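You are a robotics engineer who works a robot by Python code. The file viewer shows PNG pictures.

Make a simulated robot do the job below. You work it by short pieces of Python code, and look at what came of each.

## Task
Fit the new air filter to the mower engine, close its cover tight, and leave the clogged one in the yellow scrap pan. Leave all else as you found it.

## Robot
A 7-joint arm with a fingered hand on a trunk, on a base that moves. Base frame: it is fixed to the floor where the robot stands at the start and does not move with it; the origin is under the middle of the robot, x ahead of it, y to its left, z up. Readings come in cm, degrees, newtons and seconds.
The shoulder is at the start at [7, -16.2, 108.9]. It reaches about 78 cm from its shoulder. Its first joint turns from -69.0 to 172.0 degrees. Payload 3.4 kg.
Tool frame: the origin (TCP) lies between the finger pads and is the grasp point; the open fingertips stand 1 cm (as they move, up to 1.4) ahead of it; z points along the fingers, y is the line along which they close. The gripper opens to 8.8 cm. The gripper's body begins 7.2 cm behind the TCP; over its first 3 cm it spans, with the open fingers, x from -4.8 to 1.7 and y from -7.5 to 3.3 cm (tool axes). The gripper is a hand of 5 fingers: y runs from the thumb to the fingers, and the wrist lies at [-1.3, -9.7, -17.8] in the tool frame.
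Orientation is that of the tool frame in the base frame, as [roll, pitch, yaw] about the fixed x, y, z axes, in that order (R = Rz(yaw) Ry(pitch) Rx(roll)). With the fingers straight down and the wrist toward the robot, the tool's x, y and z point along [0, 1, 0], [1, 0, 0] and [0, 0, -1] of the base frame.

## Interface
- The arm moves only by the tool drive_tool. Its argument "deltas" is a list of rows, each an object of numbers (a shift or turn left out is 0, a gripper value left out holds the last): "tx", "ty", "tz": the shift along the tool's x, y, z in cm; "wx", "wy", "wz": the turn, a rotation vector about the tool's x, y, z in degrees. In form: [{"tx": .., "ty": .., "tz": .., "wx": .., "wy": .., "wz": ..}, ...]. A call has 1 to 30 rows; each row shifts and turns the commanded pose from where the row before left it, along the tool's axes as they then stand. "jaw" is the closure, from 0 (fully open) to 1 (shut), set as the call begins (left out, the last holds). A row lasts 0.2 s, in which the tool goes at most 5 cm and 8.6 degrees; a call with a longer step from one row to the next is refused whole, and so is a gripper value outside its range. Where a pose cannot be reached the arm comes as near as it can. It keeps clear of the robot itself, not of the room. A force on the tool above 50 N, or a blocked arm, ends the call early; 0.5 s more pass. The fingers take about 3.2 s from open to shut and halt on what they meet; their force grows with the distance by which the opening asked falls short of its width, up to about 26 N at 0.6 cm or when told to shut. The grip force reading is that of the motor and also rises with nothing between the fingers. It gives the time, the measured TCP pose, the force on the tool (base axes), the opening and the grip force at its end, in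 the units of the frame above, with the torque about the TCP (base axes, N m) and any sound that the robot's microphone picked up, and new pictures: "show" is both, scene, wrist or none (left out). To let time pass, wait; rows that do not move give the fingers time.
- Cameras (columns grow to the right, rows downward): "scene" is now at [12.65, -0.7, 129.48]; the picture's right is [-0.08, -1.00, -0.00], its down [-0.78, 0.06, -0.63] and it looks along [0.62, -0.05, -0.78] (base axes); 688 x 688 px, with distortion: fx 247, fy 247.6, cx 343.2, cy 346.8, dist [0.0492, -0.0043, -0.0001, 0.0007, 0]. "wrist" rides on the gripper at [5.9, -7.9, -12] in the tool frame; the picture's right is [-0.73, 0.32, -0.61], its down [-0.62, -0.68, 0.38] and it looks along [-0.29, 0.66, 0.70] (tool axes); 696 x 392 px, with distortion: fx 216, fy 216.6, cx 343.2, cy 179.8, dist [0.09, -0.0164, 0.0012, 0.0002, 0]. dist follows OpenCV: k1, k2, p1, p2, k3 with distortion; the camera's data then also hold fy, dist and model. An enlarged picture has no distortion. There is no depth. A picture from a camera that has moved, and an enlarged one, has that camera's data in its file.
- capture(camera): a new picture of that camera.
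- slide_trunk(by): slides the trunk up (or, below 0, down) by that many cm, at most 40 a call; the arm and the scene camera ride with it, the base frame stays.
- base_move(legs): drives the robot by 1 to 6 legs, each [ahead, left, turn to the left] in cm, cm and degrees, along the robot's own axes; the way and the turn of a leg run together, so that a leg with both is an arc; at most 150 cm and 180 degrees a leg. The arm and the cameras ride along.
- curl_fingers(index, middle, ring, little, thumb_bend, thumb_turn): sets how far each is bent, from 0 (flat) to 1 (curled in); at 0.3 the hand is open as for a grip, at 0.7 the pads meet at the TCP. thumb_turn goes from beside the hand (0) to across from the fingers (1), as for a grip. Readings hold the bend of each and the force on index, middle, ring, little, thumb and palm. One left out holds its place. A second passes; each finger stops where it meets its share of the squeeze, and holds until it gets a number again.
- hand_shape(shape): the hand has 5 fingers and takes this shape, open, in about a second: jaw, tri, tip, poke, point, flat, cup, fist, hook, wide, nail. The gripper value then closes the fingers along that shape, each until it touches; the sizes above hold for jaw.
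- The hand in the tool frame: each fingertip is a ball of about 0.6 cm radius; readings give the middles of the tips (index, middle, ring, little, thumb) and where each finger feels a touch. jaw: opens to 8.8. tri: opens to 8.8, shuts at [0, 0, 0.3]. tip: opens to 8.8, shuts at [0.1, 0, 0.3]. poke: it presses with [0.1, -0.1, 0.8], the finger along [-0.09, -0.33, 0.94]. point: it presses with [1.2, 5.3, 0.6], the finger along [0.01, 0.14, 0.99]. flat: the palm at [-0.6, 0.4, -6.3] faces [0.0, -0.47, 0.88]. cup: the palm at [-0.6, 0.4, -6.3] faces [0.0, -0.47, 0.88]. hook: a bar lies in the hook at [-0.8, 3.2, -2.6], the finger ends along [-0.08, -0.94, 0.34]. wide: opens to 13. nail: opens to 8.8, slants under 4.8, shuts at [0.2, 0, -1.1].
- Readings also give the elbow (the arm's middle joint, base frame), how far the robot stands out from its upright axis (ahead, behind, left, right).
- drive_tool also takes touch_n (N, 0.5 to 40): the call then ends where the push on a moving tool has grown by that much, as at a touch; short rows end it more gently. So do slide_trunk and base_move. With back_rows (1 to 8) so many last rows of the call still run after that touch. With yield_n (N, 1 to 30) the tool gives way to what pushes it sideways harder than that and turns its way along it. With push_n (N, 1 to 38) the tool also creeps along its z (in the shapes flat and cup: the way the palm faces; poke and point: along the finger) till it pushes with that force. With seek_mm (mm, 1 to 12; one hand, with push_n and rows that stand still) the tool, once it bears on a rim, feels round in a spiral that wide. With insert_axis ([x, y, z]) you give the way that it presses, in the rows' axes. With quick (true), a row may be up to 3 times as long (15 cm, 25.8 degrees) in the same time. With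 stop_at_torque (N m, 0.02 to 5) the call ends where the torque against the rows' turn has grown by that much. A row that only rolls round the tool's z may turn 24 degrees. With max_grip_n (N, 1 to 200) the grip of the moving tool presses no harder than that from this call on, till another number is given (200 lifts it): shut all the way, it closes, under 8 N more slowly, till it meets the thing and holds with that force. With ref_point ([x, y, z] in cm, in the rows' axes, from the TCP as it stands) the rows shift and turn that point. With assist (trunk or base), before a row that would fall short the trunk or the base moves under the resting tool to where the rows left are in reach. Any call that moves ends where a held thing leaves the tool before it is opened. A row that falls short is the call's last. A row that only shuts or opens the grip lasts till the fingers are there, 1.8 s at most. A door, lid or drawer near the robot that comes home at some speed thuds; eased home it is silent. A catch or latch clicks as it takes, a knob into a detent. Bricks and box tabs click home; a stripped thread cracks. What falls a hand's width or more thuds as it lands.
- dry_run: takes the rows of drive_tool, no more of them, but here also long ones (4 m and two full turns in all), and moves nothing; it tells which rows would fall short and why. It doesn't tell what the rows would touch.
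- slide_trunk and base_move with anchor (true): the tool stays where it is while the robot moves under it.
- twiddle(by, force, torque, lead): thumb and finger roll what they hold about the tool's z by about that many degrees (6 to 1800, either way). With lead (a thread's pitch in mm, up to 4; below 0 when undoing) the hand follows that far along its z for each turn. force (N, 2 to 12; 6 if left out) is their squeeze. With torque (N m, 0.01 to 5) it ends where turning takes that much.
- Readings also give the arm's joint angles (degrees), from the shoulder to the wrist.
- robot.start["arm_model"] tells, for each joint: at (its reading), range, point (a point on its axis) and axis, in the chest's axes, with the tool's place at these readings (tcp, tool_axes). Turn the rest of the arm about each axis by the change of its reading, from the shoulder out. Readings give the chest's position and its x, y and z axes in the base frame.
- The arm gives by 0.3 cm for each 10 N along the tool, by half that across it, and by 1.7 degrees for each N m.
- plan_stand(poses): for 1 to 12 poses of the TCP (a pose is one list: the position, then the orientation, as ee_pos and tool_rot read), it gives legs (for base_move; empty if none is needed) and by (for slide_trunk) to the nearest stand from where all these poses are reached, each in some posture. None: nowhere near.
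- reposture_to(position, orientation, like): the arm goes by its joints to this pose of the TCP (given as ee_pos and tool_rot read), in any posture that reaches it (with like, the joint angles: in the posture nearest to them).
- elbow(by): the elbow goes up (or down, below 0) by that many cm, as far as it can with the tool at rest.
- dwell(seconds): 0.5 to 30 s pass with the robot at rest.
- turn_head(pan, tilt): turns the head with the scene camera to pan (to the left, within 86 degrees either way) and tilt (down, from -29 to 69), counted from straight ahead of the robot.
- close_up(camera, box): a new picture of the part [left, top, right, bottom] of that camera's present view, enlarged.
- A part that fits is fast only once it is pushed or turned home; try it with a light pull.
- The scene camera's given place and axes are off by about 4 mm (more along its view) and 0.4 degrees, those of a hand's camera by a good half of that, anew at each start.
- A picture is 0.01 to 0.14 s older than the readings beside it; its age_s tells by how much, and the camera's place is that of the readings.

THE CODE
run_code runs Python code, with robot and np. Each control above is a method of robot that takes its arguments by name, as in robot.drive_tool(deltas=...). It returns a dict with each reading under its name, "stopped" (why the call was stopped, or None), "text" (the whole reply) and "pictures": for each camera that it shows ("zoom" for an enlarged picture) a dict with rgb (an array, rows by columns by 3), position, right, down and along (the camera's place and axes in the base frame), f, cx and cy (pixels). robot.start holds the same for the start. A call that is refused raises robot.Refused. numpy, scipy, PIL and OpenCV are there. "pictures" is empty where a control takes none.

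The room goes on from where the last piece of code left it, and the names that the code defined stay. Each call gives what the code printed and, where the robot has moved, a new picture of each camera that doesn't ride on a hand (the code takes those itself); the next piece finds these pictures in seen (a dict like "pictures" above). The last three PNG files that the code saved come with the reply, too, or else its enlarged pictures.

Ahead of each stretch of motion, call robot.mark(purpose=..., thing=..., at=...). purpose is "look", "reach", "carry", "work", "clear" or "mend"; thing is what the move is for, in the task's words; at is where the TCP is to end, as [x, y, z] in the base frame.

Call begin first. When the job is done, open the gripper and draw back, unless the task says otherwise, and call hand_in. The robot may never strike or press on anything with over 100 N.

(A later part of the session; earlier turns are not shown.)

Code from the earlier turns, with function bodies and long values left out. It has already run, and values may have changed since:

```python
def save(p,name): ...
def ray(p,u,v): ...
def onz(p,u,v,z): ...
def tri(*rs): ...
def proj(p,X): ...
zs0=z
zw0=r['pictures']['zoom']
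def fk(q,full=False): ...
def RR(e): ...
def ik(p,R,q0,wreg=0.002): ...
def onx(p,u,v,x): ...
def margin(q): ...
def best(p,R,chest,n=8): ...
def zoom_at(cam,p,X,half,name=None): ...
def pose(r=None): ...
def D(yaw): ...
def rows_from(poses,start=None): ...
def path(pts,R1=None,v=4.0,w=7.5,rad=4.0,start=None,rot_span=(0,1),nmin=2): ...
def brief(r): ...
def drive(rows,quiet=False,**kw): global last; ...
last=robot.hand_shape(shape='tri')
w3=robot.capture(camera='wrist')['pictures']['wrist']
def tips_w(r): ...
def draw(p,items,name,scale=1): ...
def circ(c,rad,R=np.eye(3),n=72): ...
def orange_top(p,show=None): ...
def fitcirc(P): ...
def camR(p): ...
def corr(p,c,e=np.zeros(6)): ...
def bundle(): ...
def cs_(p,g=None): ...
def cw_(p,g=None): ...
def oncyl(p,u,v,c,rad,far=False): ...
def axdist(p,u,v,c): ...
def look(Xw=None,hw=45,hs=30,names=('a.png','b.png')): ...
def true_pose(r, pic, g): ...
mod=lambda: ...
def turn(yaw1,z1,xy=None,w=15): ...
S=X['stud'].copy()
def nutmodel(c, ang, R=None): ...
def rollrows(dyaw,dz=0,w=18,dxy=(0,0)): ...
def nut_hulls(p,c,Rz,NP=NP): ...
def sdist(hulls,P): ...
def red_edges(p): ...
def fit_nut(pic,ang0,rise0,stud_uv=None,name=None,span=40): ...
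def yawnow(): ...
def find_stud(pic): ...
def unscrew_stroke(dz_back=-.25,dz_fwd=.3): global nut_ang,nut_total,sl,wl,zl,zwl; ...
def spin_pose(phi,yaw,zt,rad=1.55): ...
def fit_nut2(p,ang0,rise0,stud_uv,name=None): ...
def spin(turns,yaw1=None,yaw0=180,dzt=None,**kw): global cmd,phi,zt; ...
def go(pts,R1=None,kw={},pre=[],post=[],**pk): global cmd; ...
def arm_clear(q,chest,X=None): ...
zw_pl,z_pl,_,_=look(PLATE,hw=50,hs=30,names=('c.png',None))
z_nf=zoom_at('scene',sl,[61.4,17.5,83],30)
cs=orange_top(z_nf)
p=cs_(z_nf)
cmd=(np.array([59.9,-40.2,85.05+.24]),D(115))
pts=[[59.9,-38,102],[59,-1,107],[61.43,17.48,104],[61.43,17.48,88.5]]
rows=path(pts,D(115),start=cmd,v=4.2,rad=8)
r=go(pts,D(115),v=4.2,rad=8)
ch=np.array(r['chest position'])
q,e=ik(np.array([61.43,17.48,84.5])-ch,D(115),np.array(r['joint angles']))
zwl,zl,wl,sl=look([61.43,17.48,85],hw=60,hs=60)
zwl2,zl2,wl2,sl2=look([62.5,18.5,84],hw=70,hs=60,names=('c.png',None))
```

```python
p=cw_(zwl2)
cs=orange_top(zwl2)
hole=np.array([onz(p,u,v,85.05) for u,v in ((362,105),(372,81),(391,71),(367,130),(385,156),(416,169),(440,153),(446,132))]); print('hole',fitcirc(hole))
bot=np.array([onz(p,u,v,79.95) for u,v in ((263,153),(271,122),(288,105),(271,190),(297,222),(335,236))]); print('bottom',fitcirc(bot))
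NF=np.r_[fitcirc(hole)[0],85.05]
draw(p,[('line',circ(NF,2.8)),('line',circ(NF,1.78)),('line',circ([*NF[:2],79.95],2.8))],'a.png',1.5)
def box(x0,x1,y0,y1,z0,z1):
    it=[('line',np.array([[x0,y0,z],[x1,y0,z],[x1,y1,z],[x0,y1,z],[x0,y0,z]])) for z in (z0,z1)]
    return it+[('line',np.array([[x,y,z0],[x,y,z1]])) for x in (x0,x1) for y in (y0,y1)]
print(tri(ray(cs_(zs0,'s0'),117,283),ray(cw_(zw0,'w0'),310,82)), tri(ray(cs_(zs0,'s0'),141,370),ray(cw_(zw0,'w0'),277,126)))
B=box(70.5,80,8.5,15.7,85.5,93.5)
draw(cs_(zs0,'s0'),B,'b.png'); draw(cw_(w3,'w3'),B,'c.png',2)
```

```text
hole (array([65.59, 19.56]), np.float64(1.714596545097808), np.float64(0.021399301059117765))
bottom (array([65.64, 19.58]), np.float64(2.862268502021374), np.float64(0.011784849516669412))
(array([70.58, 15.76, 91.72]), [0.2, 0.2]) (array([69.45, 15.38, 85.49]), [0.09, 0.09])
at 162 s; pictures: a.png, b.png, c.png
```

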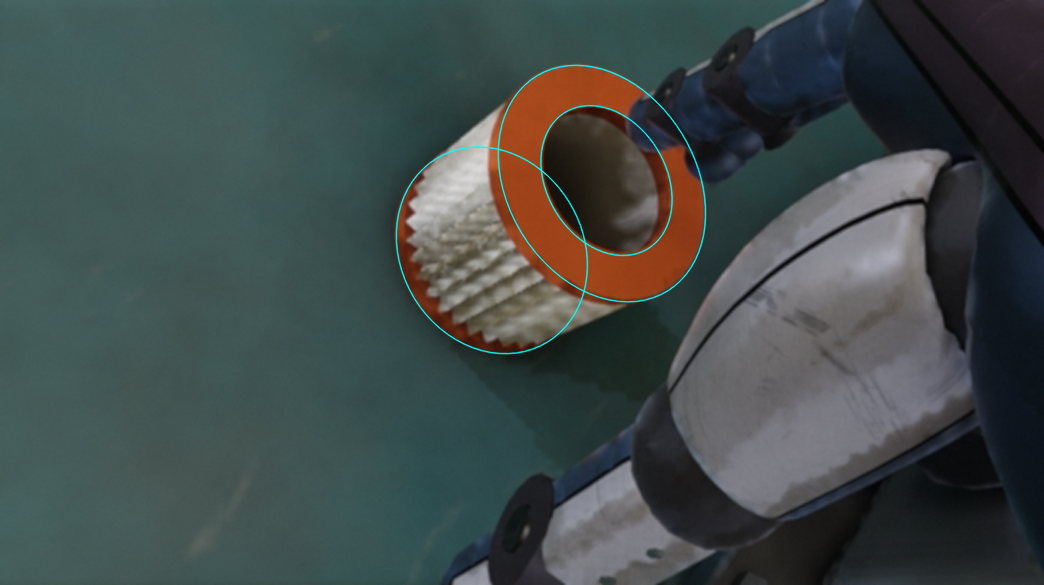

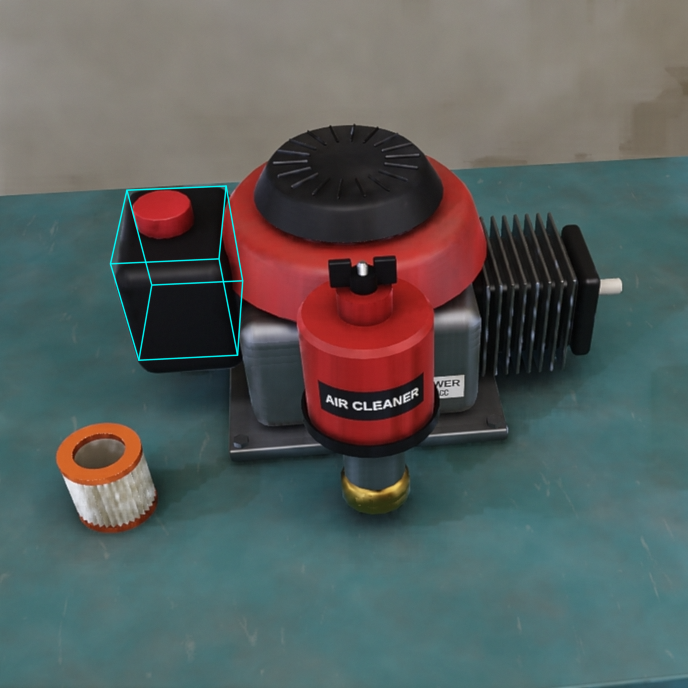

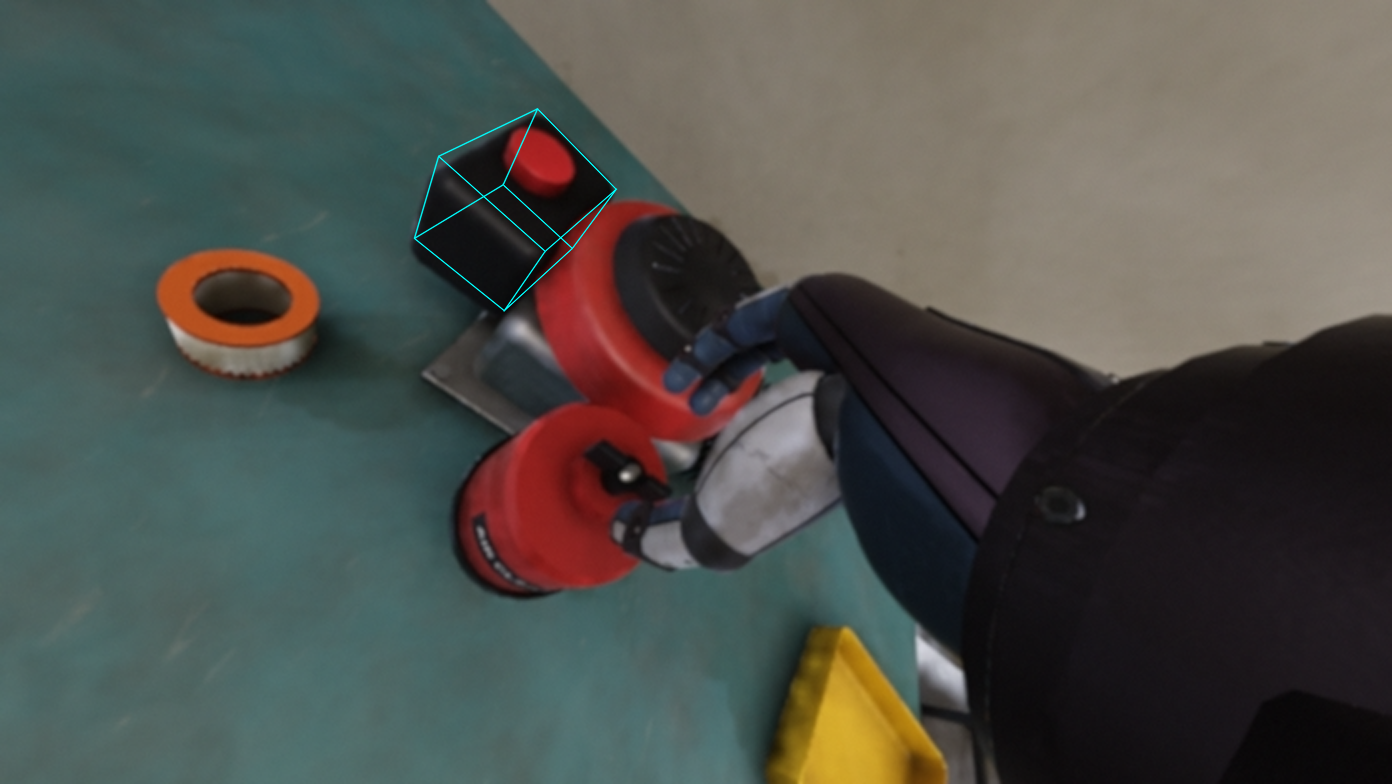

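```python
NF=np.array([65.6,19.57,85.05])
robot.mark(purpose='reach',thing='new air filter',at=[65.6,19.57,84.55])
pts=[[65.5,19.62,88.4],[65.5,19.62,86.6]]
q,e=ik(np.array([65.6,19.57,84.5])-ch,D(137),np.array(r['joint angles'])); print(q.round(0),e,arm_clear(q,ch))
print(robot.dry_run(deltas=path(pts,D(137),start=cmd,v=1.2,rad=1.5)+[{'tz':2}])['text'].split('\n')[0])
assert arm_clear(q,ch).min()>7.5
r=go(pts,D(137),v=1.2,rad=1.5,rot_span=(0,.7))
print(r['joint angles'],arm_clear(r['joint angles'],np.array(r['chest position'])))
zwl,zl,wl,sl=look(NF,hw=70,hs=45)
draw(cw_(zwl),[('line',circ(NF,2.8)),('line',circ(NF,1.78)),('line',circ([*NF[:2],79.95],2.8))],'a.png',1.5)
```

```text
[  79.   10. -112.   79.   55.  -34.   45.] 0.0017615115475381506 [11.2  8.2 13.  15.5]
every row is in reach
t 163.4 pos [65.46, 19.65, 86.5] rot [179.8, 0.1, 136.8] F [1.0, -0.1, 0.5] T [0.02, 0.01, 0.0] w 8.06 gf 0.0 ff [0.0, 0.1, 0.1, 0.1, 0.1, 0.0] stop None
   > joints allow a turn about the tool's z of: [100.0, -10.0]
[82.2, 10.2, -112.9, 82.1, 55.6, -34.9, 47.6] [12.8  9.9 13.8 15.6]
at 163 s; pictures: scene, b.png, a.png
```

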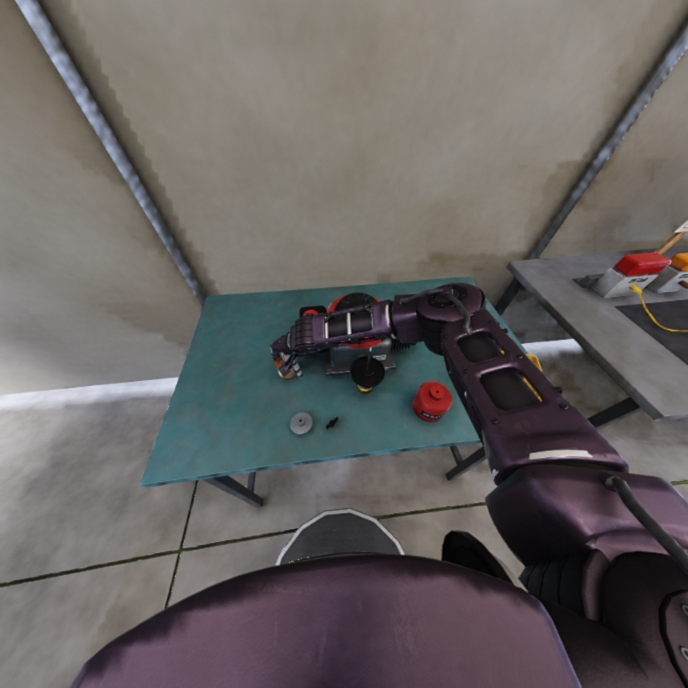

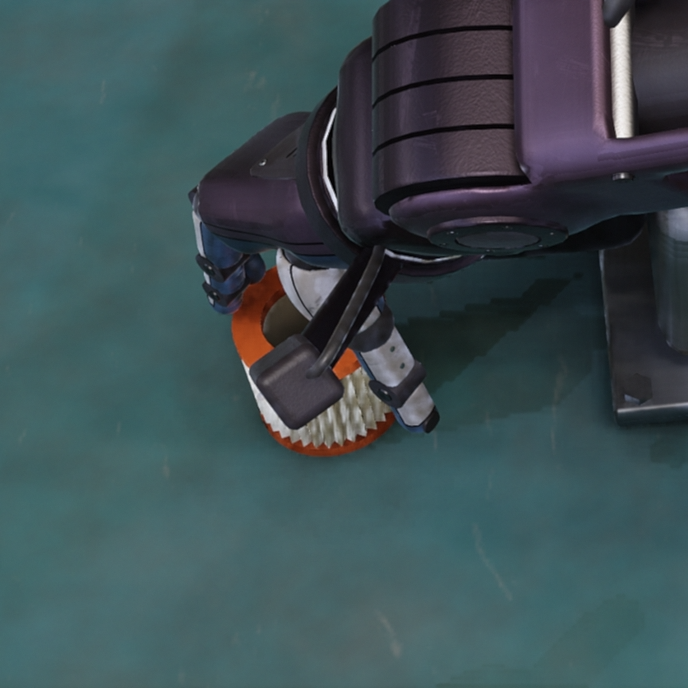

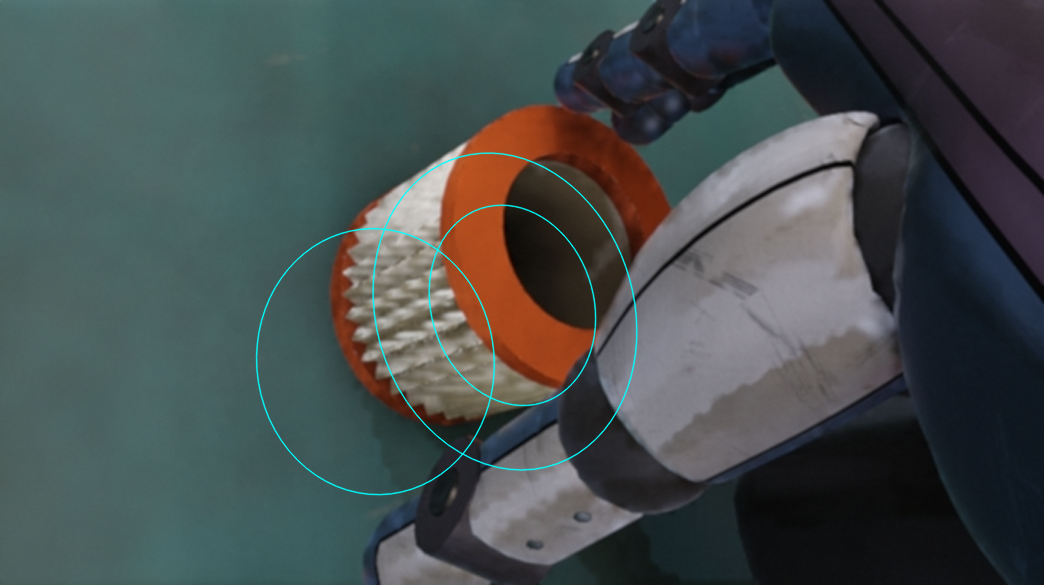

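```python
zwB,zB=zwl,zl
zwl,zl,wl,sl=look(NF,hw=70,hs=25)
rr=robot.capture(camera='wrist'); print(rr['text']); save(rr['pictures']['wrist'],'c.png')
print(np.abs(zwl['rgb'].astype(float)-zwB['rgb']).mean())
print(last['text'])
```

```text
taken
1.614445181255526
time: 163.4
ee_pos: [65.46, 19.65, 86.5]
tool_rot: [179.8, 0.1, 136.8]
wrist_force: [1.0, -0.1, 0.5]
ft_torque: [0.02, 0.01, 0.0]
grip_width: 8.06
gripper_force: 0.0
shape: tri
bend: [0.34, 0.34, 0.95, 0.96, 0.33, 0.98]
finger forces: [0.0, 0.1, 0.1, 0.1, 0.1, 0.0]
fingertips: [[0.7, 4.26, 0.44], [-0.66, 4.62, 0.34], [-2.09, -0.56, -4.68], [-3.15, -0.64, -5.14], [0.0, -4.54, 0.18]]
joint angles: [82.2, 10.2, -112.9, 82.1, 55.6, -34.9, 47.6]
elbow: [50.35, -10.09, 115.46]
joints allow a turn about the tool's z of: [100.0, -10.0]
trunk travel left (down, up): [-69.5, 24.5]
robot x, y, heading: [13.24, 8.95, -0.3]
stands out: [57.7, 26.1, 26.1, 26.1]
chest position: [13.24, 8.95, 120.78]
chest axes: [[1.0, -0.0014, -0.0011], [0.0014, 1.0, 0.0008], [0.0011, -0.0008, 1.0]]
head pan, tilt: [-4.7, 51.3]
at 163 s; pictures: a.png, b.png, c.png
```

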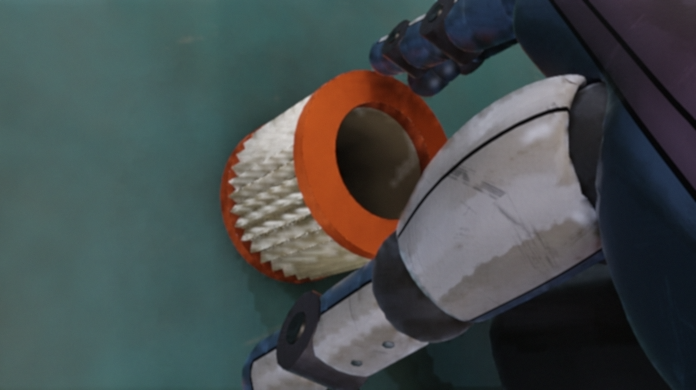

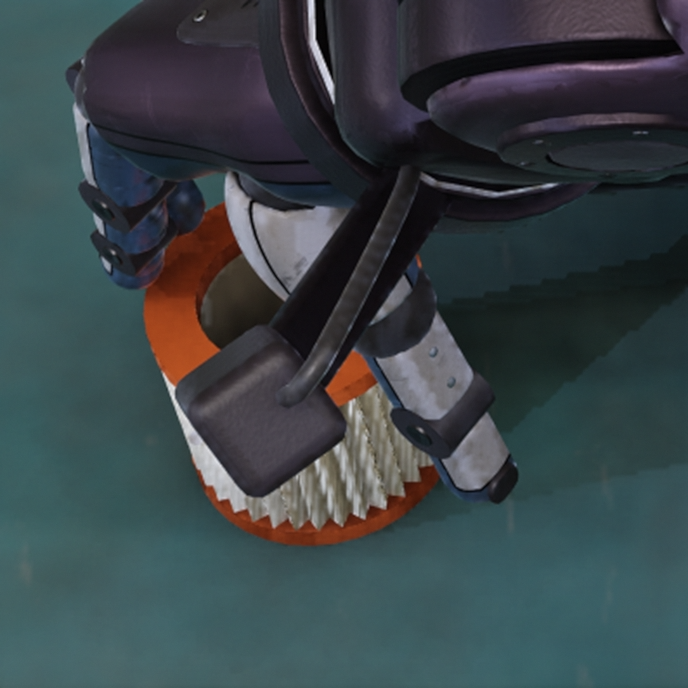

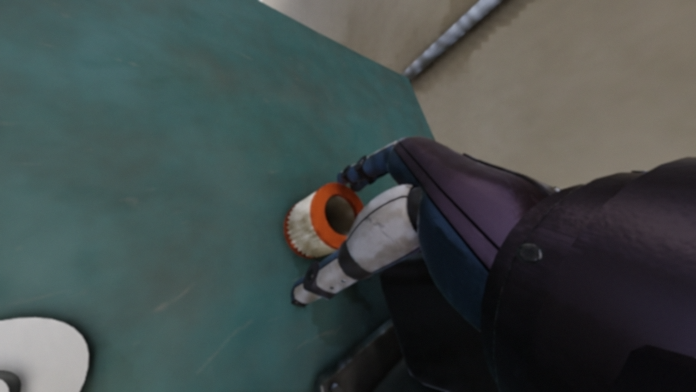

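```python
p=cw_(zwl)
hole=np.array([onz(p,u,v,85.05) for u,v in ((335,147),(343,117),(368,102),(398,114),(341,178),(360,206),(392,219))]); print('hole',fitcirc(hole))
out=np.array([onz(p,u,v,85.05) for u,v in ((357,69),(400,80),(430,108),(447,140),(325,83))]); print('outer',fitcirc(out))
bot=np.array([onz(p,u,v,79.95) for u,v in ((220,195),(226,160),(228,232),(250,264),(293,283))]); print('bottom',fitcirc(bot))
q=cs_(zl)
bot=np.array([onz(q,u,v,79.95) for u,v in ((196,478),(215,511),(255,537),(310,546),(370,535),(415,508))]); print('bottom scene',fitcirc(bot))
NF=np.r_[fitcirc(hole)[0],85.05]
M=[('line',circ(NF,2.8)),('line',circ(NF,1.78)),('line',circ([*NF[:2],79.95],2.8))]
draw(p,M,'a.png',1.5); draw(q,M,'b.png')
```

```text
hole (array([67.31, 20.51]), np.float64(1.7066568604538581), np.float64(0.0296024847492998))
outer (array([67.37, 20.57]), np.float64(2.76790357383895), np.float64(0.0018824278765900264))
bottom (array([67.44, 20.56]), np.float64(2.8691257471006217), np.float64(0.009088959826991216))
bottom scene (array([67.45, 20.41]), np.float64(2.8777897054777095), np.float64(0.009250460849953337))
at 163 s; pictures: a.png, b.png
```

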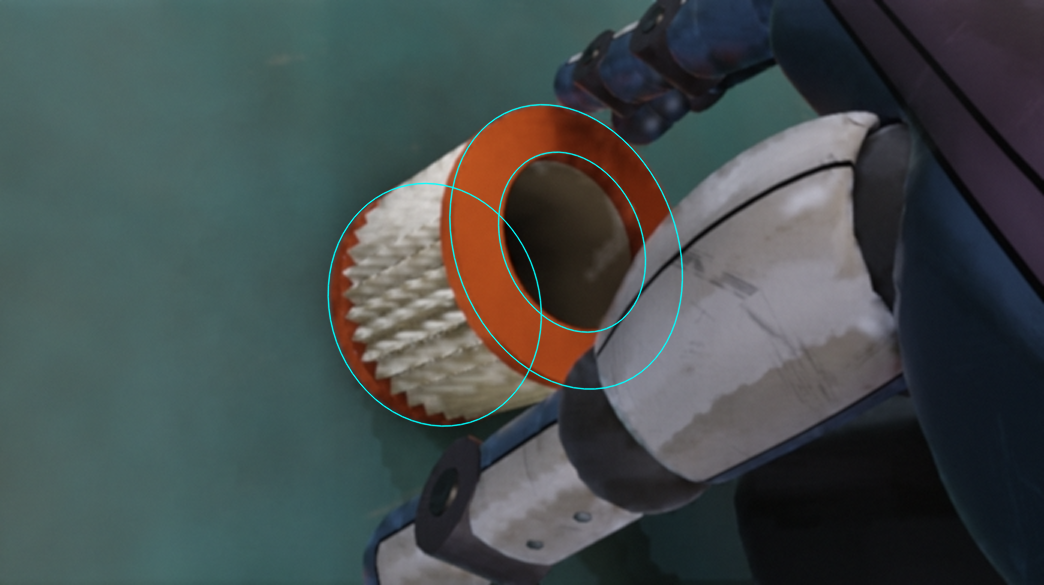

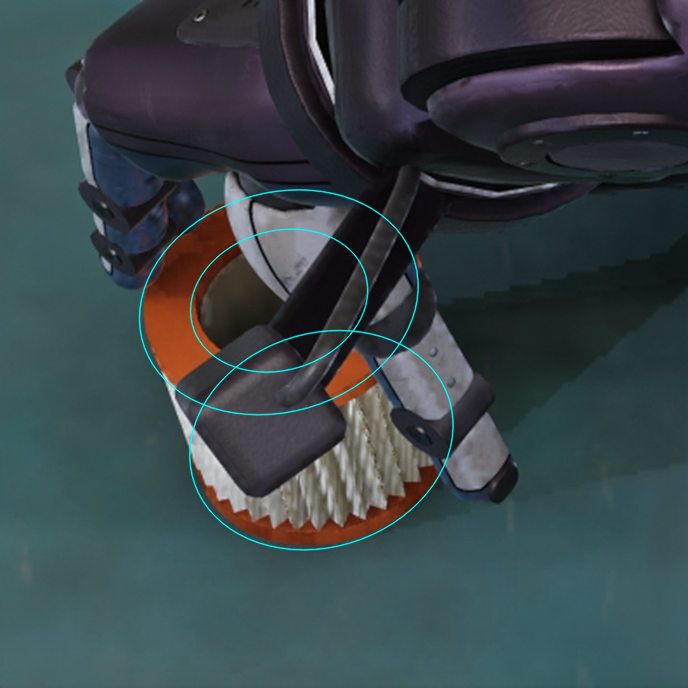

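```python
NF=np.array([67.38,20.54,85.05])
robot.mark(purpose='reach',thing='new air filter',at=[67.38,20.54,84.6])
q,e=ik(np.array([67.38,20.54,84.5])-ch,D(135),np.array(r['joint angles'])); print(q.round(0),e,arm_clear(q,ch))
assert arm_clear(q,ch).min()>7
r=go([[67.4,20.52,86.45]],D(135),v=.8)
print(r['joint angles'],arm_clear(r['joint angles'],np.array(r['chest position'])))
zwl,zl,wl,sl=look(NF,hw=70,hs=60)
draw(cw_(zwl),[('line',circ(NF,2.8)),('line',circ(NF,1.78)),('line',circ([*NF[:2],79.95],2.8))],'a.png',1.5)
```

```text
[  79.    7. -112.   73.   59.  -33.   43.] 0.0004101436453282978 [10.8  8.6 14.3 16.9]
t 164.7 pos [67.34, 20.47, 86.47] rot [-179.9, -0.3, 134.8] F [0.7, 0.3, -0.3] T [0.02, 0.0, 0.0] w 8.06 gf 0.0 ff [0.0, 0.1, 0.0, 0.0, 0.0, 0.0] stop None
   > joints allow a turn about the tool's z of: [90.0, -10.0]
[81.8, 7.0, -112.5, 75.0, 60.6, -33.9, 43.8] [12.4 10.3 14.9 17.1]
at 165 s; pictures: scene, b.png, a.png
```

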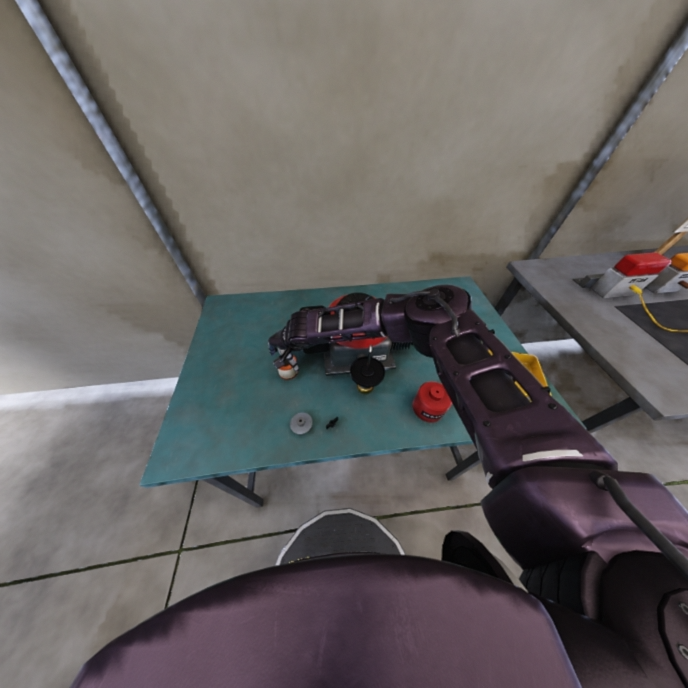

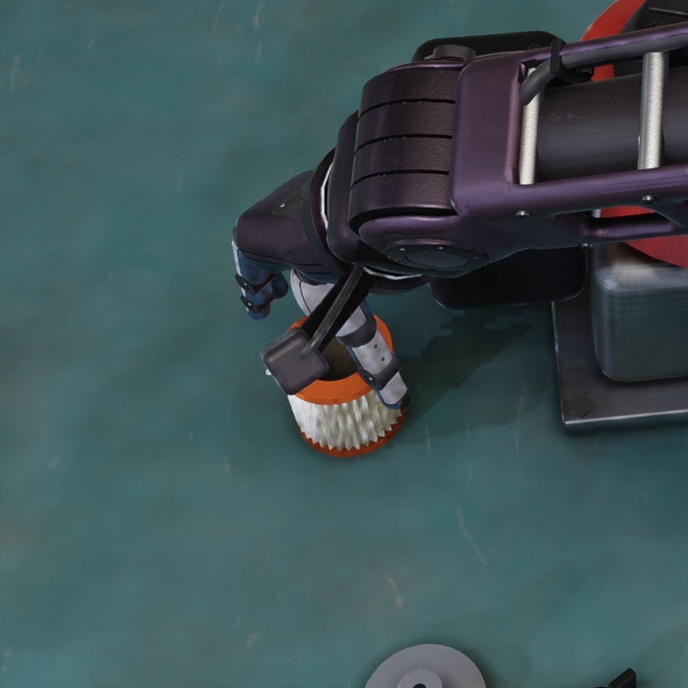

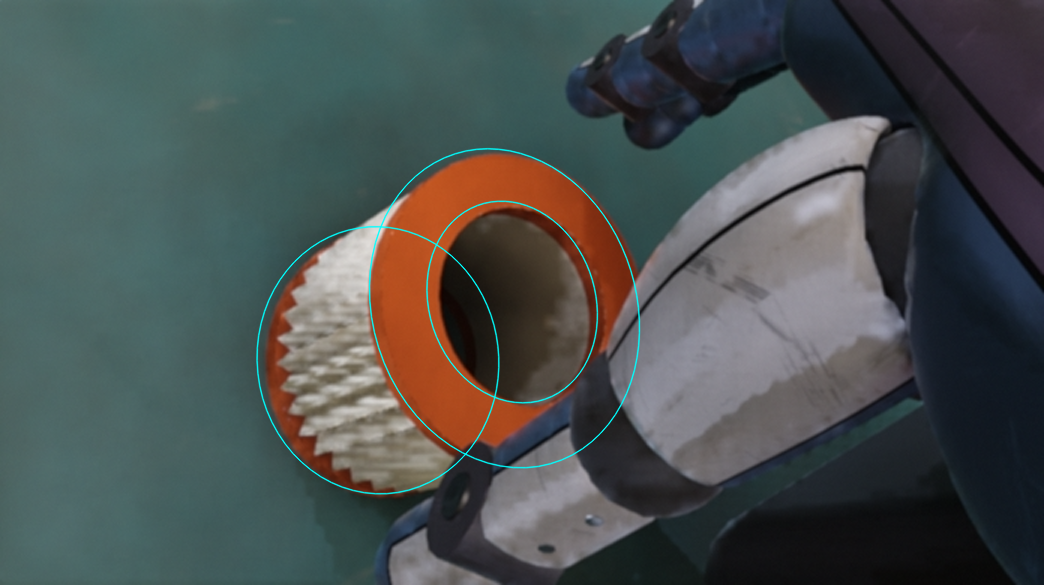

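```python
r=go([[67.48,20.48,84.55]],v=.5,kw=dict(touch_n=4))
assert r['stopped'] is None
r=drive([{},{}],jaw=1,max_grip_n=12); print(r['fingertips'])
if r['gripper_force']<7: r=drive([{}]*4)
r_ng=r; zw_ng,z_ng,wl,sl=look(hw=75,hs=40)
```

```text
t 166.5 pos [67.54, 20.42, 84.37] rot [180.0, -0.3, 134.8] F [-0.3, 0.3, -0.1] T [-0.02, 0.01, -0.02] w 8.06 gf 0.0 ff [0.1, 0.0, 0.0, 0.0, 0.0, 0.0] stop None
   > joints allow a turn about the tool's z of: [90.0, -10.0]
t 168.9 pos [67.55, 20.42, 84.37] rot [180.0, -0.3, 134.8] F [0.1, -0.4, 0.0] T [0.0, -0.01, 0.0] w 5.53 gf 11.8 ff [0.2, 9.3, 0.1, 0.1, 9.5, 0.0] stop None
   > mean force: [-0.04, 0.11, 0.09]
   > touch: [-, [-0.77, 2.87, 0.32], -, -, [0.1, -2.54, 0.28]]
   > joints allow a turn about the tool's z of: [90.0, -10.0]
[[0.65, 3.45, 0.57], [-0.86, 3.28, 0.36], [-2.01, -0.67, -5.14], [-3.05, -0.62, -5.62], [0.07, -2.91, 0.29]]
at 169 s; pictures: scene, a.png, b.png
```

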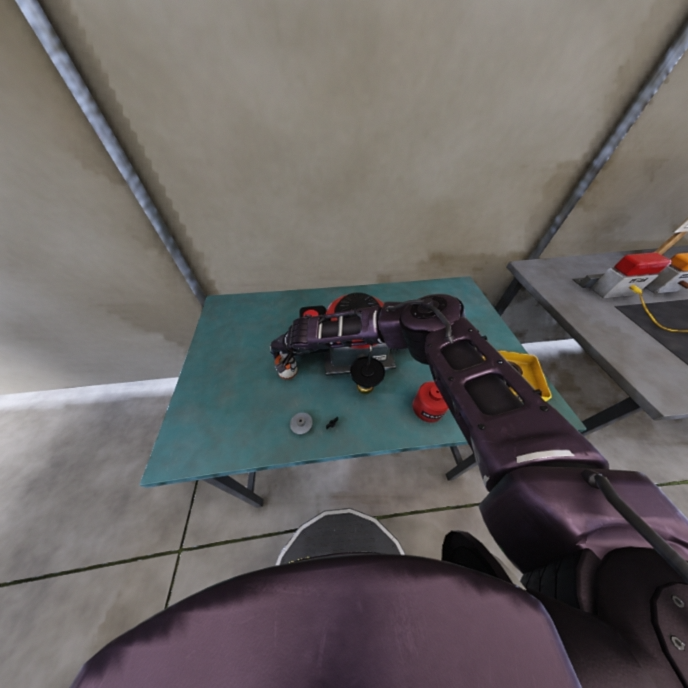

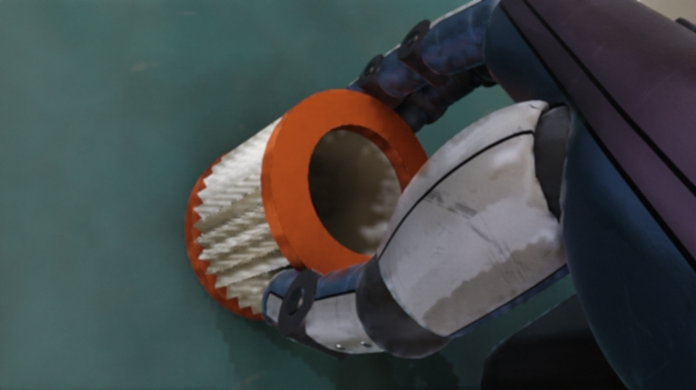

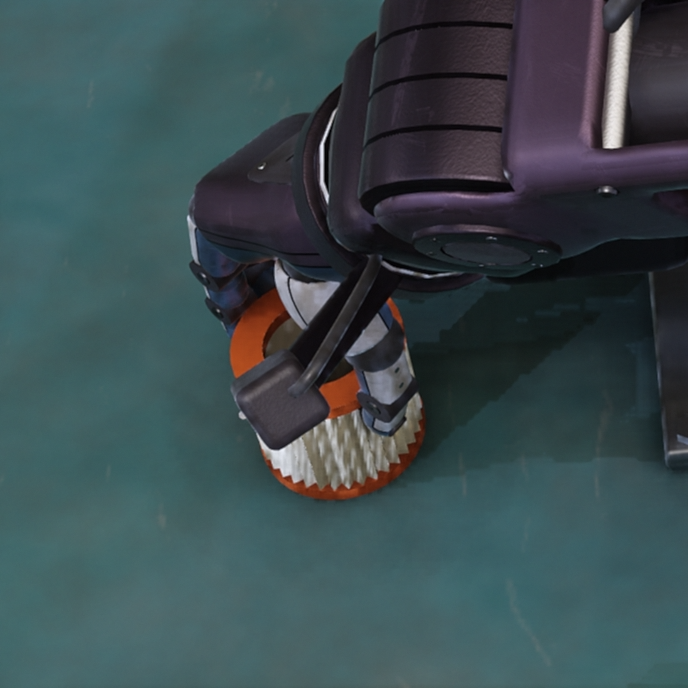

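```python
r=drive([{}]*4,jaw=1,max_grip_n=15); print(r['fingertips'],r['bend'])
```

```text
t 169.8 pos [67.55, 20.41, 84.37] rot [-179.9, -0.3, 134.8] F [-0.4, -0.1, 0.4] T [-0.03, -0.02, 0.0] w 5.33 gf 15.1 ff [1.5, 11.1, 0.1, 0.0, 12.9, 0.0] stop None
   > mean force: [-0.05, -0.14, -0.05]
   > touch: [[0.51, 2.93, 0.55], [-0.76, 3.07, 0.35], -, -, [-0.01, -2.5, 0.25]]
   > joints allow a turn about the tool's z of: [90.0, -10.0]
[[0.65, 3.37, 0.55], [-0.86, 3.28, 0.36], [-2.11, -0.37, -5.51], [-3.06, -0.56, -6.03], [0.07, -2.91, 0.29]] [0.43, 0.46, 1.0, 1.0, 0.51, 1.0]
at 170 s; pictures: scene
```

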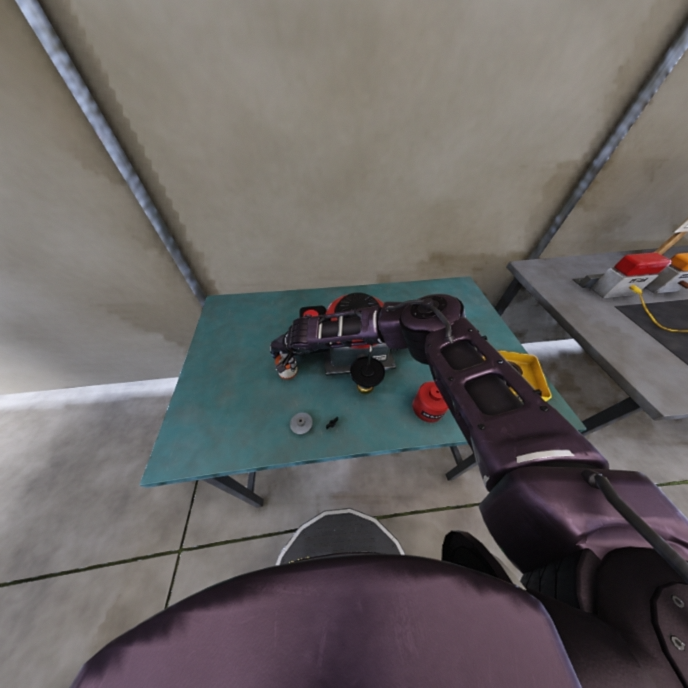

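```python
robot.mark(purpose='carry',thing='new air filter',at=[59.36,-1.11,94.05])
pts=[[66,21,108],[59.4,-1.3,108.5],[59.4,-1.3,105.6]]
print(robot.dry_run(deltas=path(pts,D(165),start=cmd,v=3,rad=9)+[{'tz':11}])['text'].split('\n')[0])
r=go(pts,D(165),v=3,rad=9,rot_span=(.2,.95)); print(r['fingertips'],r['joint angles'])
r_nh=r; zw_nh,z_nh,wl,sl=look(cmd[0]-[0,0,2.5],hw=65,hs=45)
p0,R0=pose(r); c=p0+R0@[0,.2,-.65]
M=[('line',circ(c,2.8)),('line',circ(c,1.78)),('line',circ(c-[0,0,5.05],2.8))]
draw(cw_(zw_nh),M,'a.png',1.5); draw(cs_(z_nh),M,'b.png')
```

```text
every row is in reach
t 173.9 pos [59.17, -1.3, 105.55] rot [179.8, 0.1, 164.6] F [-0.6, -0.2, 1.0] T [-0.02, -0.03, 0.01] w 5.24 gf 15.2 ff [1.9, 11.5, 0.1, 0.1, 13.1, 0.0] stop None
   > touch: [[0.53, 2.96, 0.58], [-0.62, 2.98, 0.28], -, -, [0.08, -2.51, 0.17]]
   > joints allow a turn about the tool's z of: [170.0, -70.0]
[[0.66, 3.4, 0.49], [-0.57, 3.24, 0.3], [-2.11, -0.37, -5.51], [-3.06, -0.56, -6.03], [0.1, -2.95, 0.22]] [97.8, 54.0, -95.3, 109.3, 108.8, -54.6, -24.4]
at 174 s; pictures: scene, a.png, b.png
```

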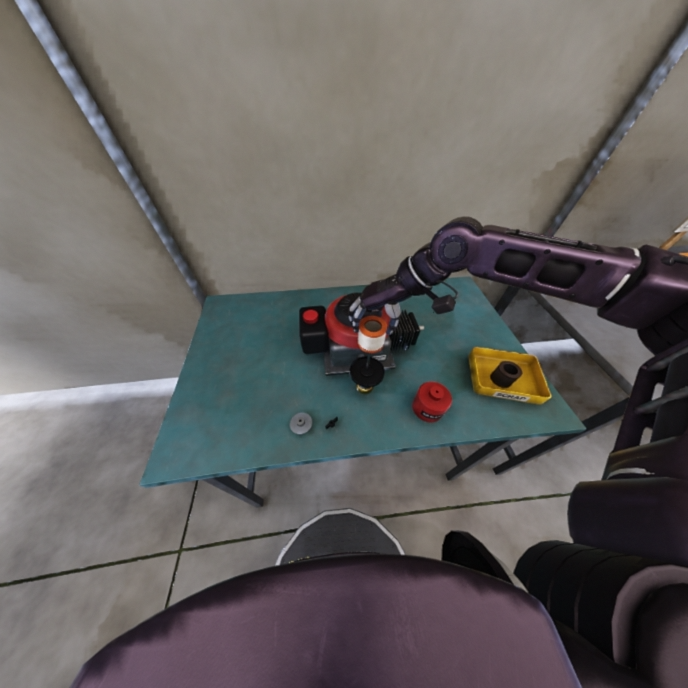

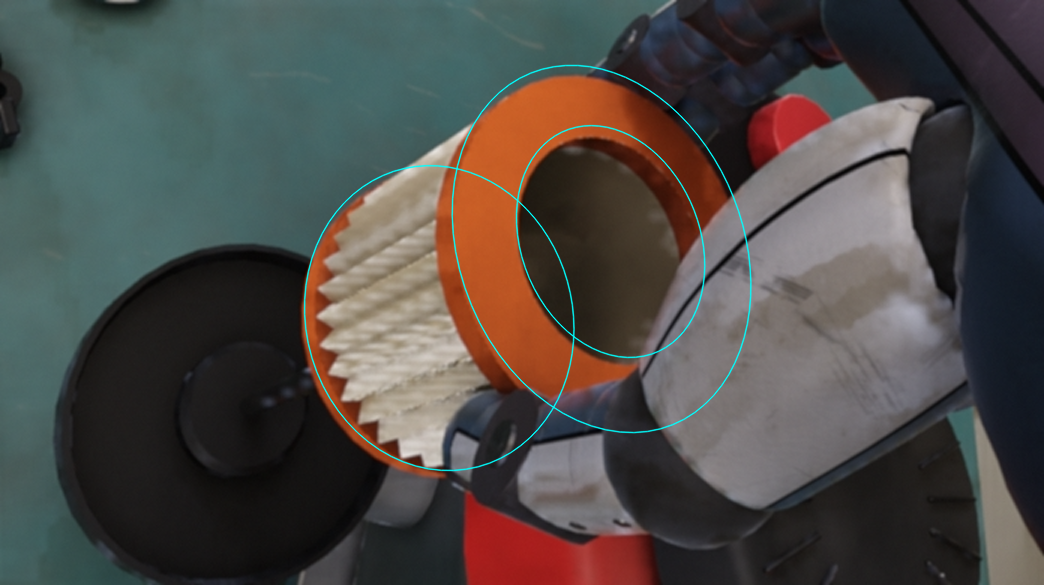

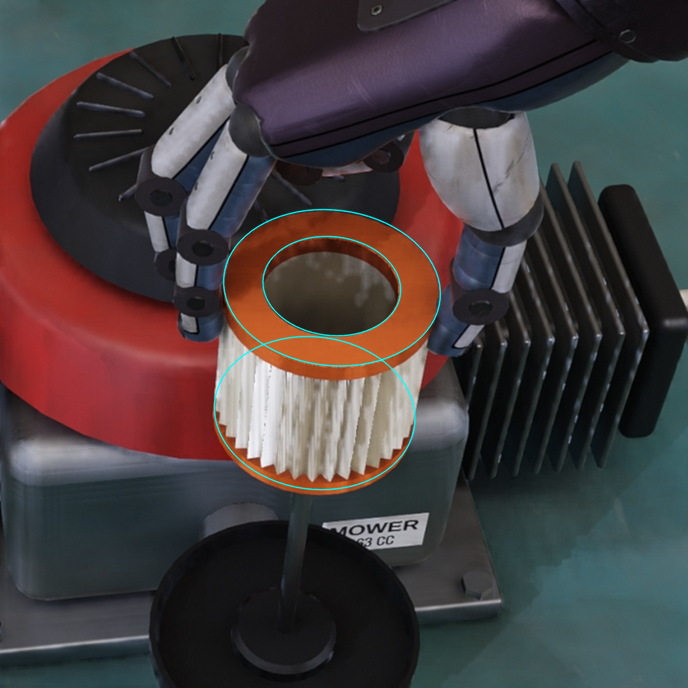

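```python
r=go([[59.42,-1.23,96.2]],v=1.6)
assert r['stopped'] is None
e=np.array([59.33,-1.23])-np.array(r['ee_pos'][:2]); print('err',e)
e=e*.7
rows=rows_from([(cmd[0]+[*e,-.3],cmd[1])],cmd)+[{'tz':.25}]*9
c0=cmd[0]+[*e,0]
r=drive(rows,touch_n=4); cmd=(np.r_[c0[:2],r['ee_pos'][2]],cmd[1]); print(r['fingertips'])
zwl,zl,wl,sl=look([59.36,-1.11,92],hw=65,hs=35)
M=[('line',circ([*S[:2],94.65],2.8)),('line',circ([*S[:2],94.65],1.78)),('line',circ([*S[:2],89.6],2.8)),('line',circ(S,.2))]
draw(cw_(zwl),M,'a.png',1.5); draw(cs_(zl),M,'b.png')
```

```text
t 175.9 pos [59.33, -1.19, 96.17] rot [179.7, 0.2, 164.6] F [-0.5, 1.2, -0.4] T [-0.02, -0.01, -0.01] w 5.24 gf 14.5 ff [1.9, 11.7, 0.0, 0.0, 13.1, 0.0] stop None
   > touch: [[0.45, 2.97, 0.5], [-0.61, 2.99, 0.35], -, -, [0.03, -2.51, 0.22]]
   > joints allow a turn about the tool's z of: [190.0, -90.0]
err [ 0.   -0.04]
t 178.6 pos [59.31, -1.18, 94.12] rot [179.7, 0.3, 164.6] F [-0.5, -0.9, -0.2] T [-0.01, -0.01, -0.01] w 5.19 gf 14.7 ff [1.6, 11.6, 0.0, 0.0, 13.1, 0.0] stop stopped in row 10: the force on the tool changed by as much as was asked; the commanded pose now lies on the row's line, as far along as the tool got
   > touch: [[0.5, 3.01, 0.56], [-0.74, 2.99, 0.34], -, -, [0.09, -2.44, 0.2]]
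   > joints allow a turn about the tool's z of: [180.0, -100.0]
   > stopped in row 10: the force on the tool changed by as much as was asked; the commanded pose now lies on the row's line, as far along as the tool got
[[0.64, 3.38, 0.46], [-0.81, 3.18, 0.27], [-2.11, -0.37, -5.51], [-3.06, -0.56, -6.03], [0.1, -2.95, 0.22]]
at 179 s; pictures: scene, a.png, b.png
```

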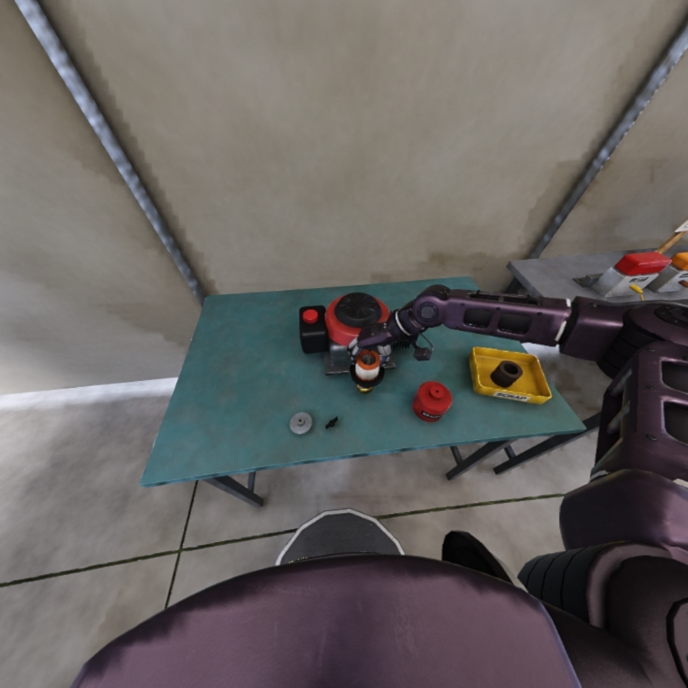

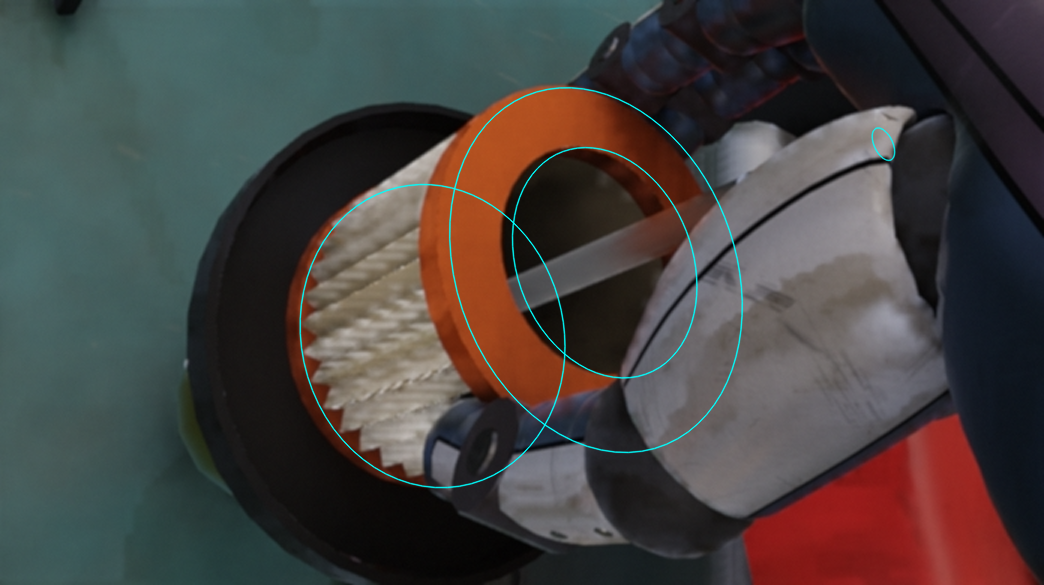

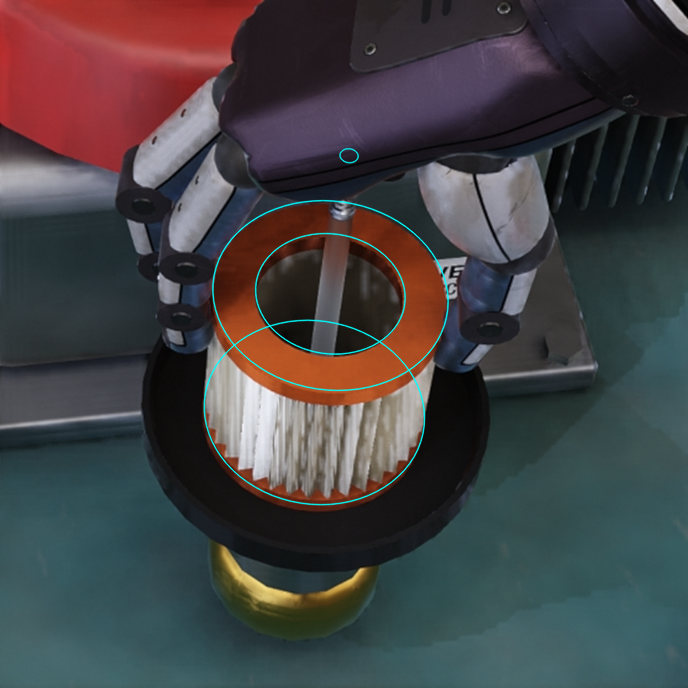

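```python
robot.mark(purpose='clear',thing='new air filter',at=[59.4,-1.2,102.5])
cmd=(cmd[0]+[0,0,.24],cmd[1])
r=go([[59.42,-1.2,102.5]],v=2,pre=[{'tz':-.12}]*2,kw=dict(jaw=.18))
assert r['grip_width']>6.5
zw_seat,z_seat,wl,sl=look([59.36,-1.1,93],hw=55,hs=35)
draw(cw_(zw_seat),M,'a.png',1.5); draw(cs_(z_seat),M,'b.png')
z_pl2=zoom_at('scene',sl,[51,12.5,81],30,'c.png')
p=cw_(zw_pl); print('plate hole (earlier wrist view)',onz(p,328.5,215,81.95),onz(p,328.5,215,82.05))
print(proj(cs_(z_pl2),[51.3,16.4,81.95]),proj(cs_(z_pl2),[50.45,8.55,80.85]))
```

```text
t 180.8 pos [59.26, -1.14, 102.4] rot [179.7, 0.2, 164.6] F [-0.2, 0.5, -0.7] T [0.01, 0.01, 0.0] w 7.37 gf 0.1 ff [0.1, 0.1, 0.0, 0.0, 0.0, 0.0] stop None
   > joints allow a turn about the tool's z of: [180.0, -80.0]
plate hole (earlier wrist view) [51.13 16.21 81.95] [51.07 16.19 82.05]
[[136.77 344.11]] [[500.04 371.44]]
at 181 s; pictures: scene, a.png, b.png, c.png
```

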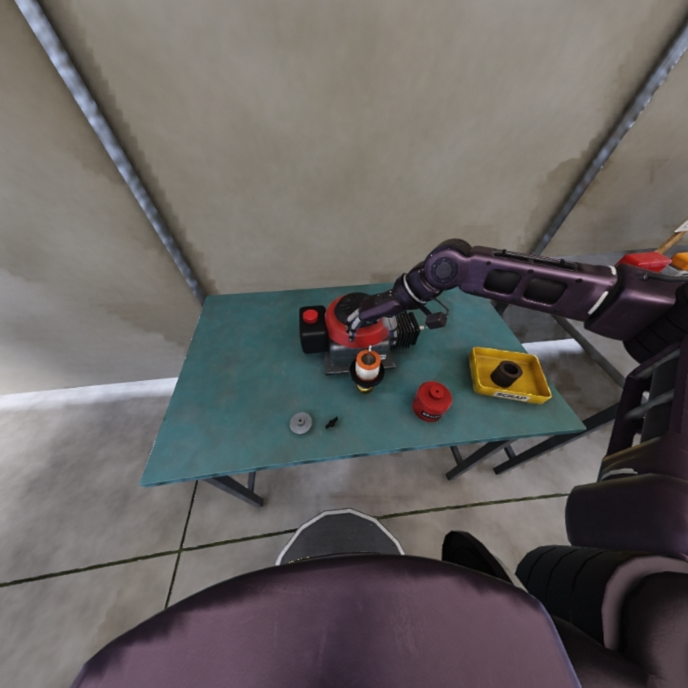

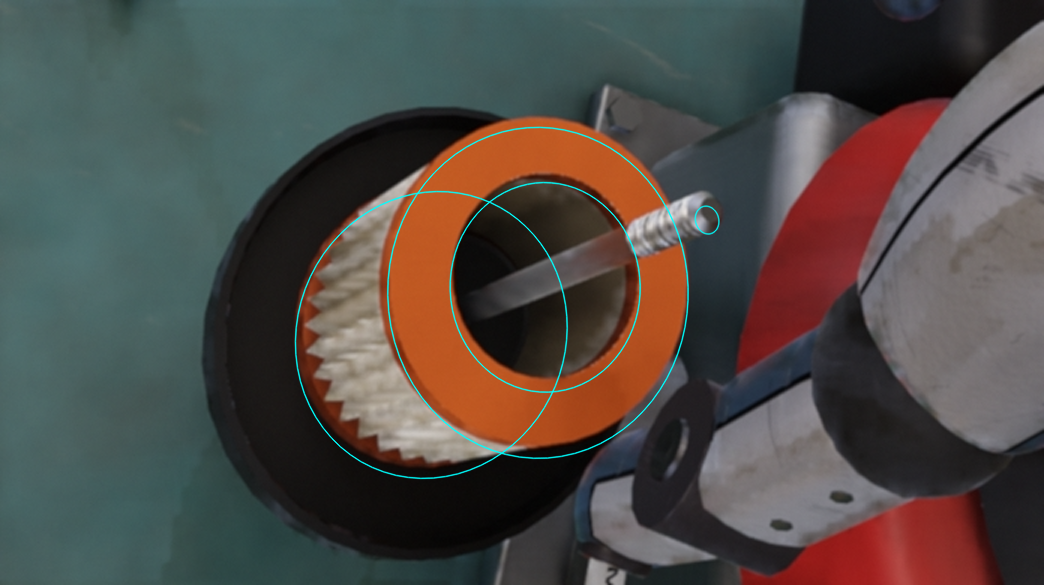

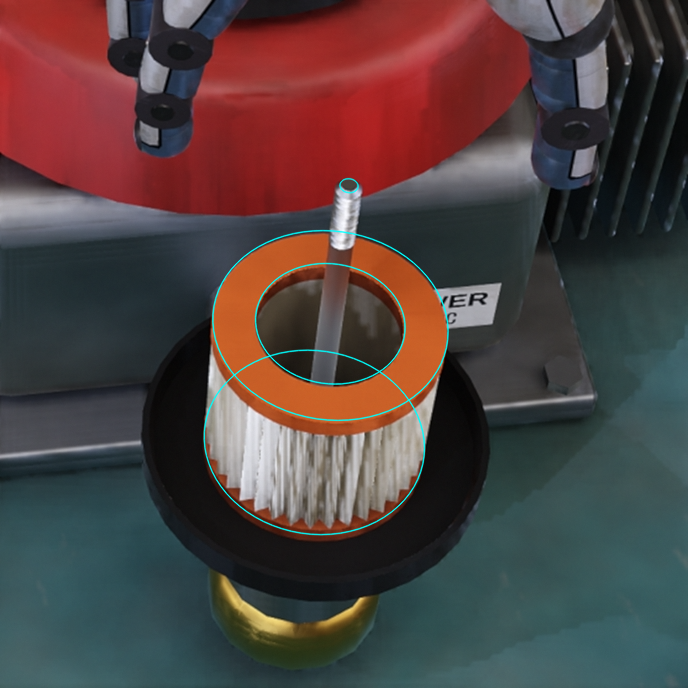

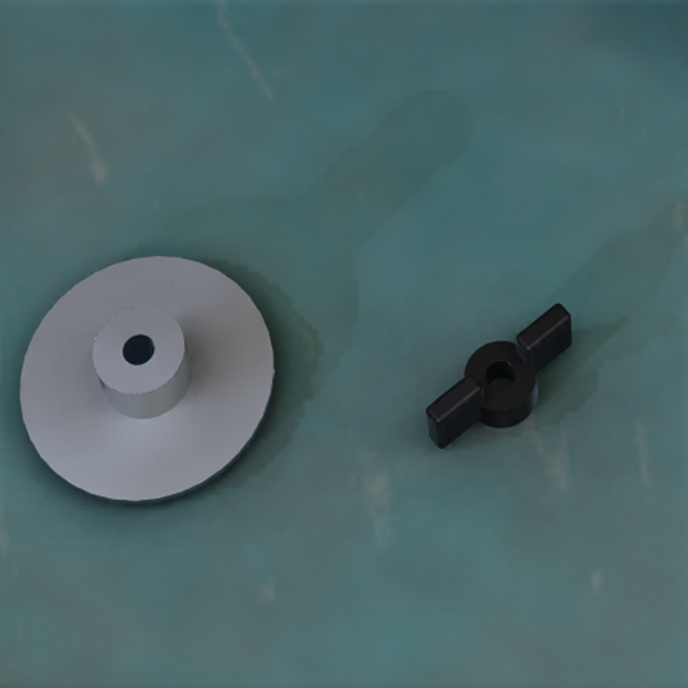

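```python
robot.mark(purpose='reach',thing='hold-down plate',at=[51.28,16.44,81.97])
r=go([[57.5,3,103.5],[51.28,16.44,99],[51.28,16.44,83.6]],D(145),v=3,rad=6,rot_span=(0,.7),kw=dict(jaw=.55))
zwl,zl,wl,sl=look([51.17,16.3,81.95],hw=50,hs=30)
draw(cw_(zwl),[('line',circ([51.17,16.3,81.95],1)),('line',circ([51.17,16.3,80.6],2.8))],'c.png')
```

```text
t 184.1 pos [51.28, 16.35, 83.51] rot [179.8, 0.2, 144.7] F [-0.2, 1.1, -0.3] T [0.02, -0.01, 0.02] w 3.95 gf 0.2 ff [0.0, 0.0, 0.1, 0.0, 0.0, 0.0] stop None
   > joints allow a turn about the tool's z of: [30.0, -40.0]
at 184 s; pictures: scene, a.png, b.png, c.png
```

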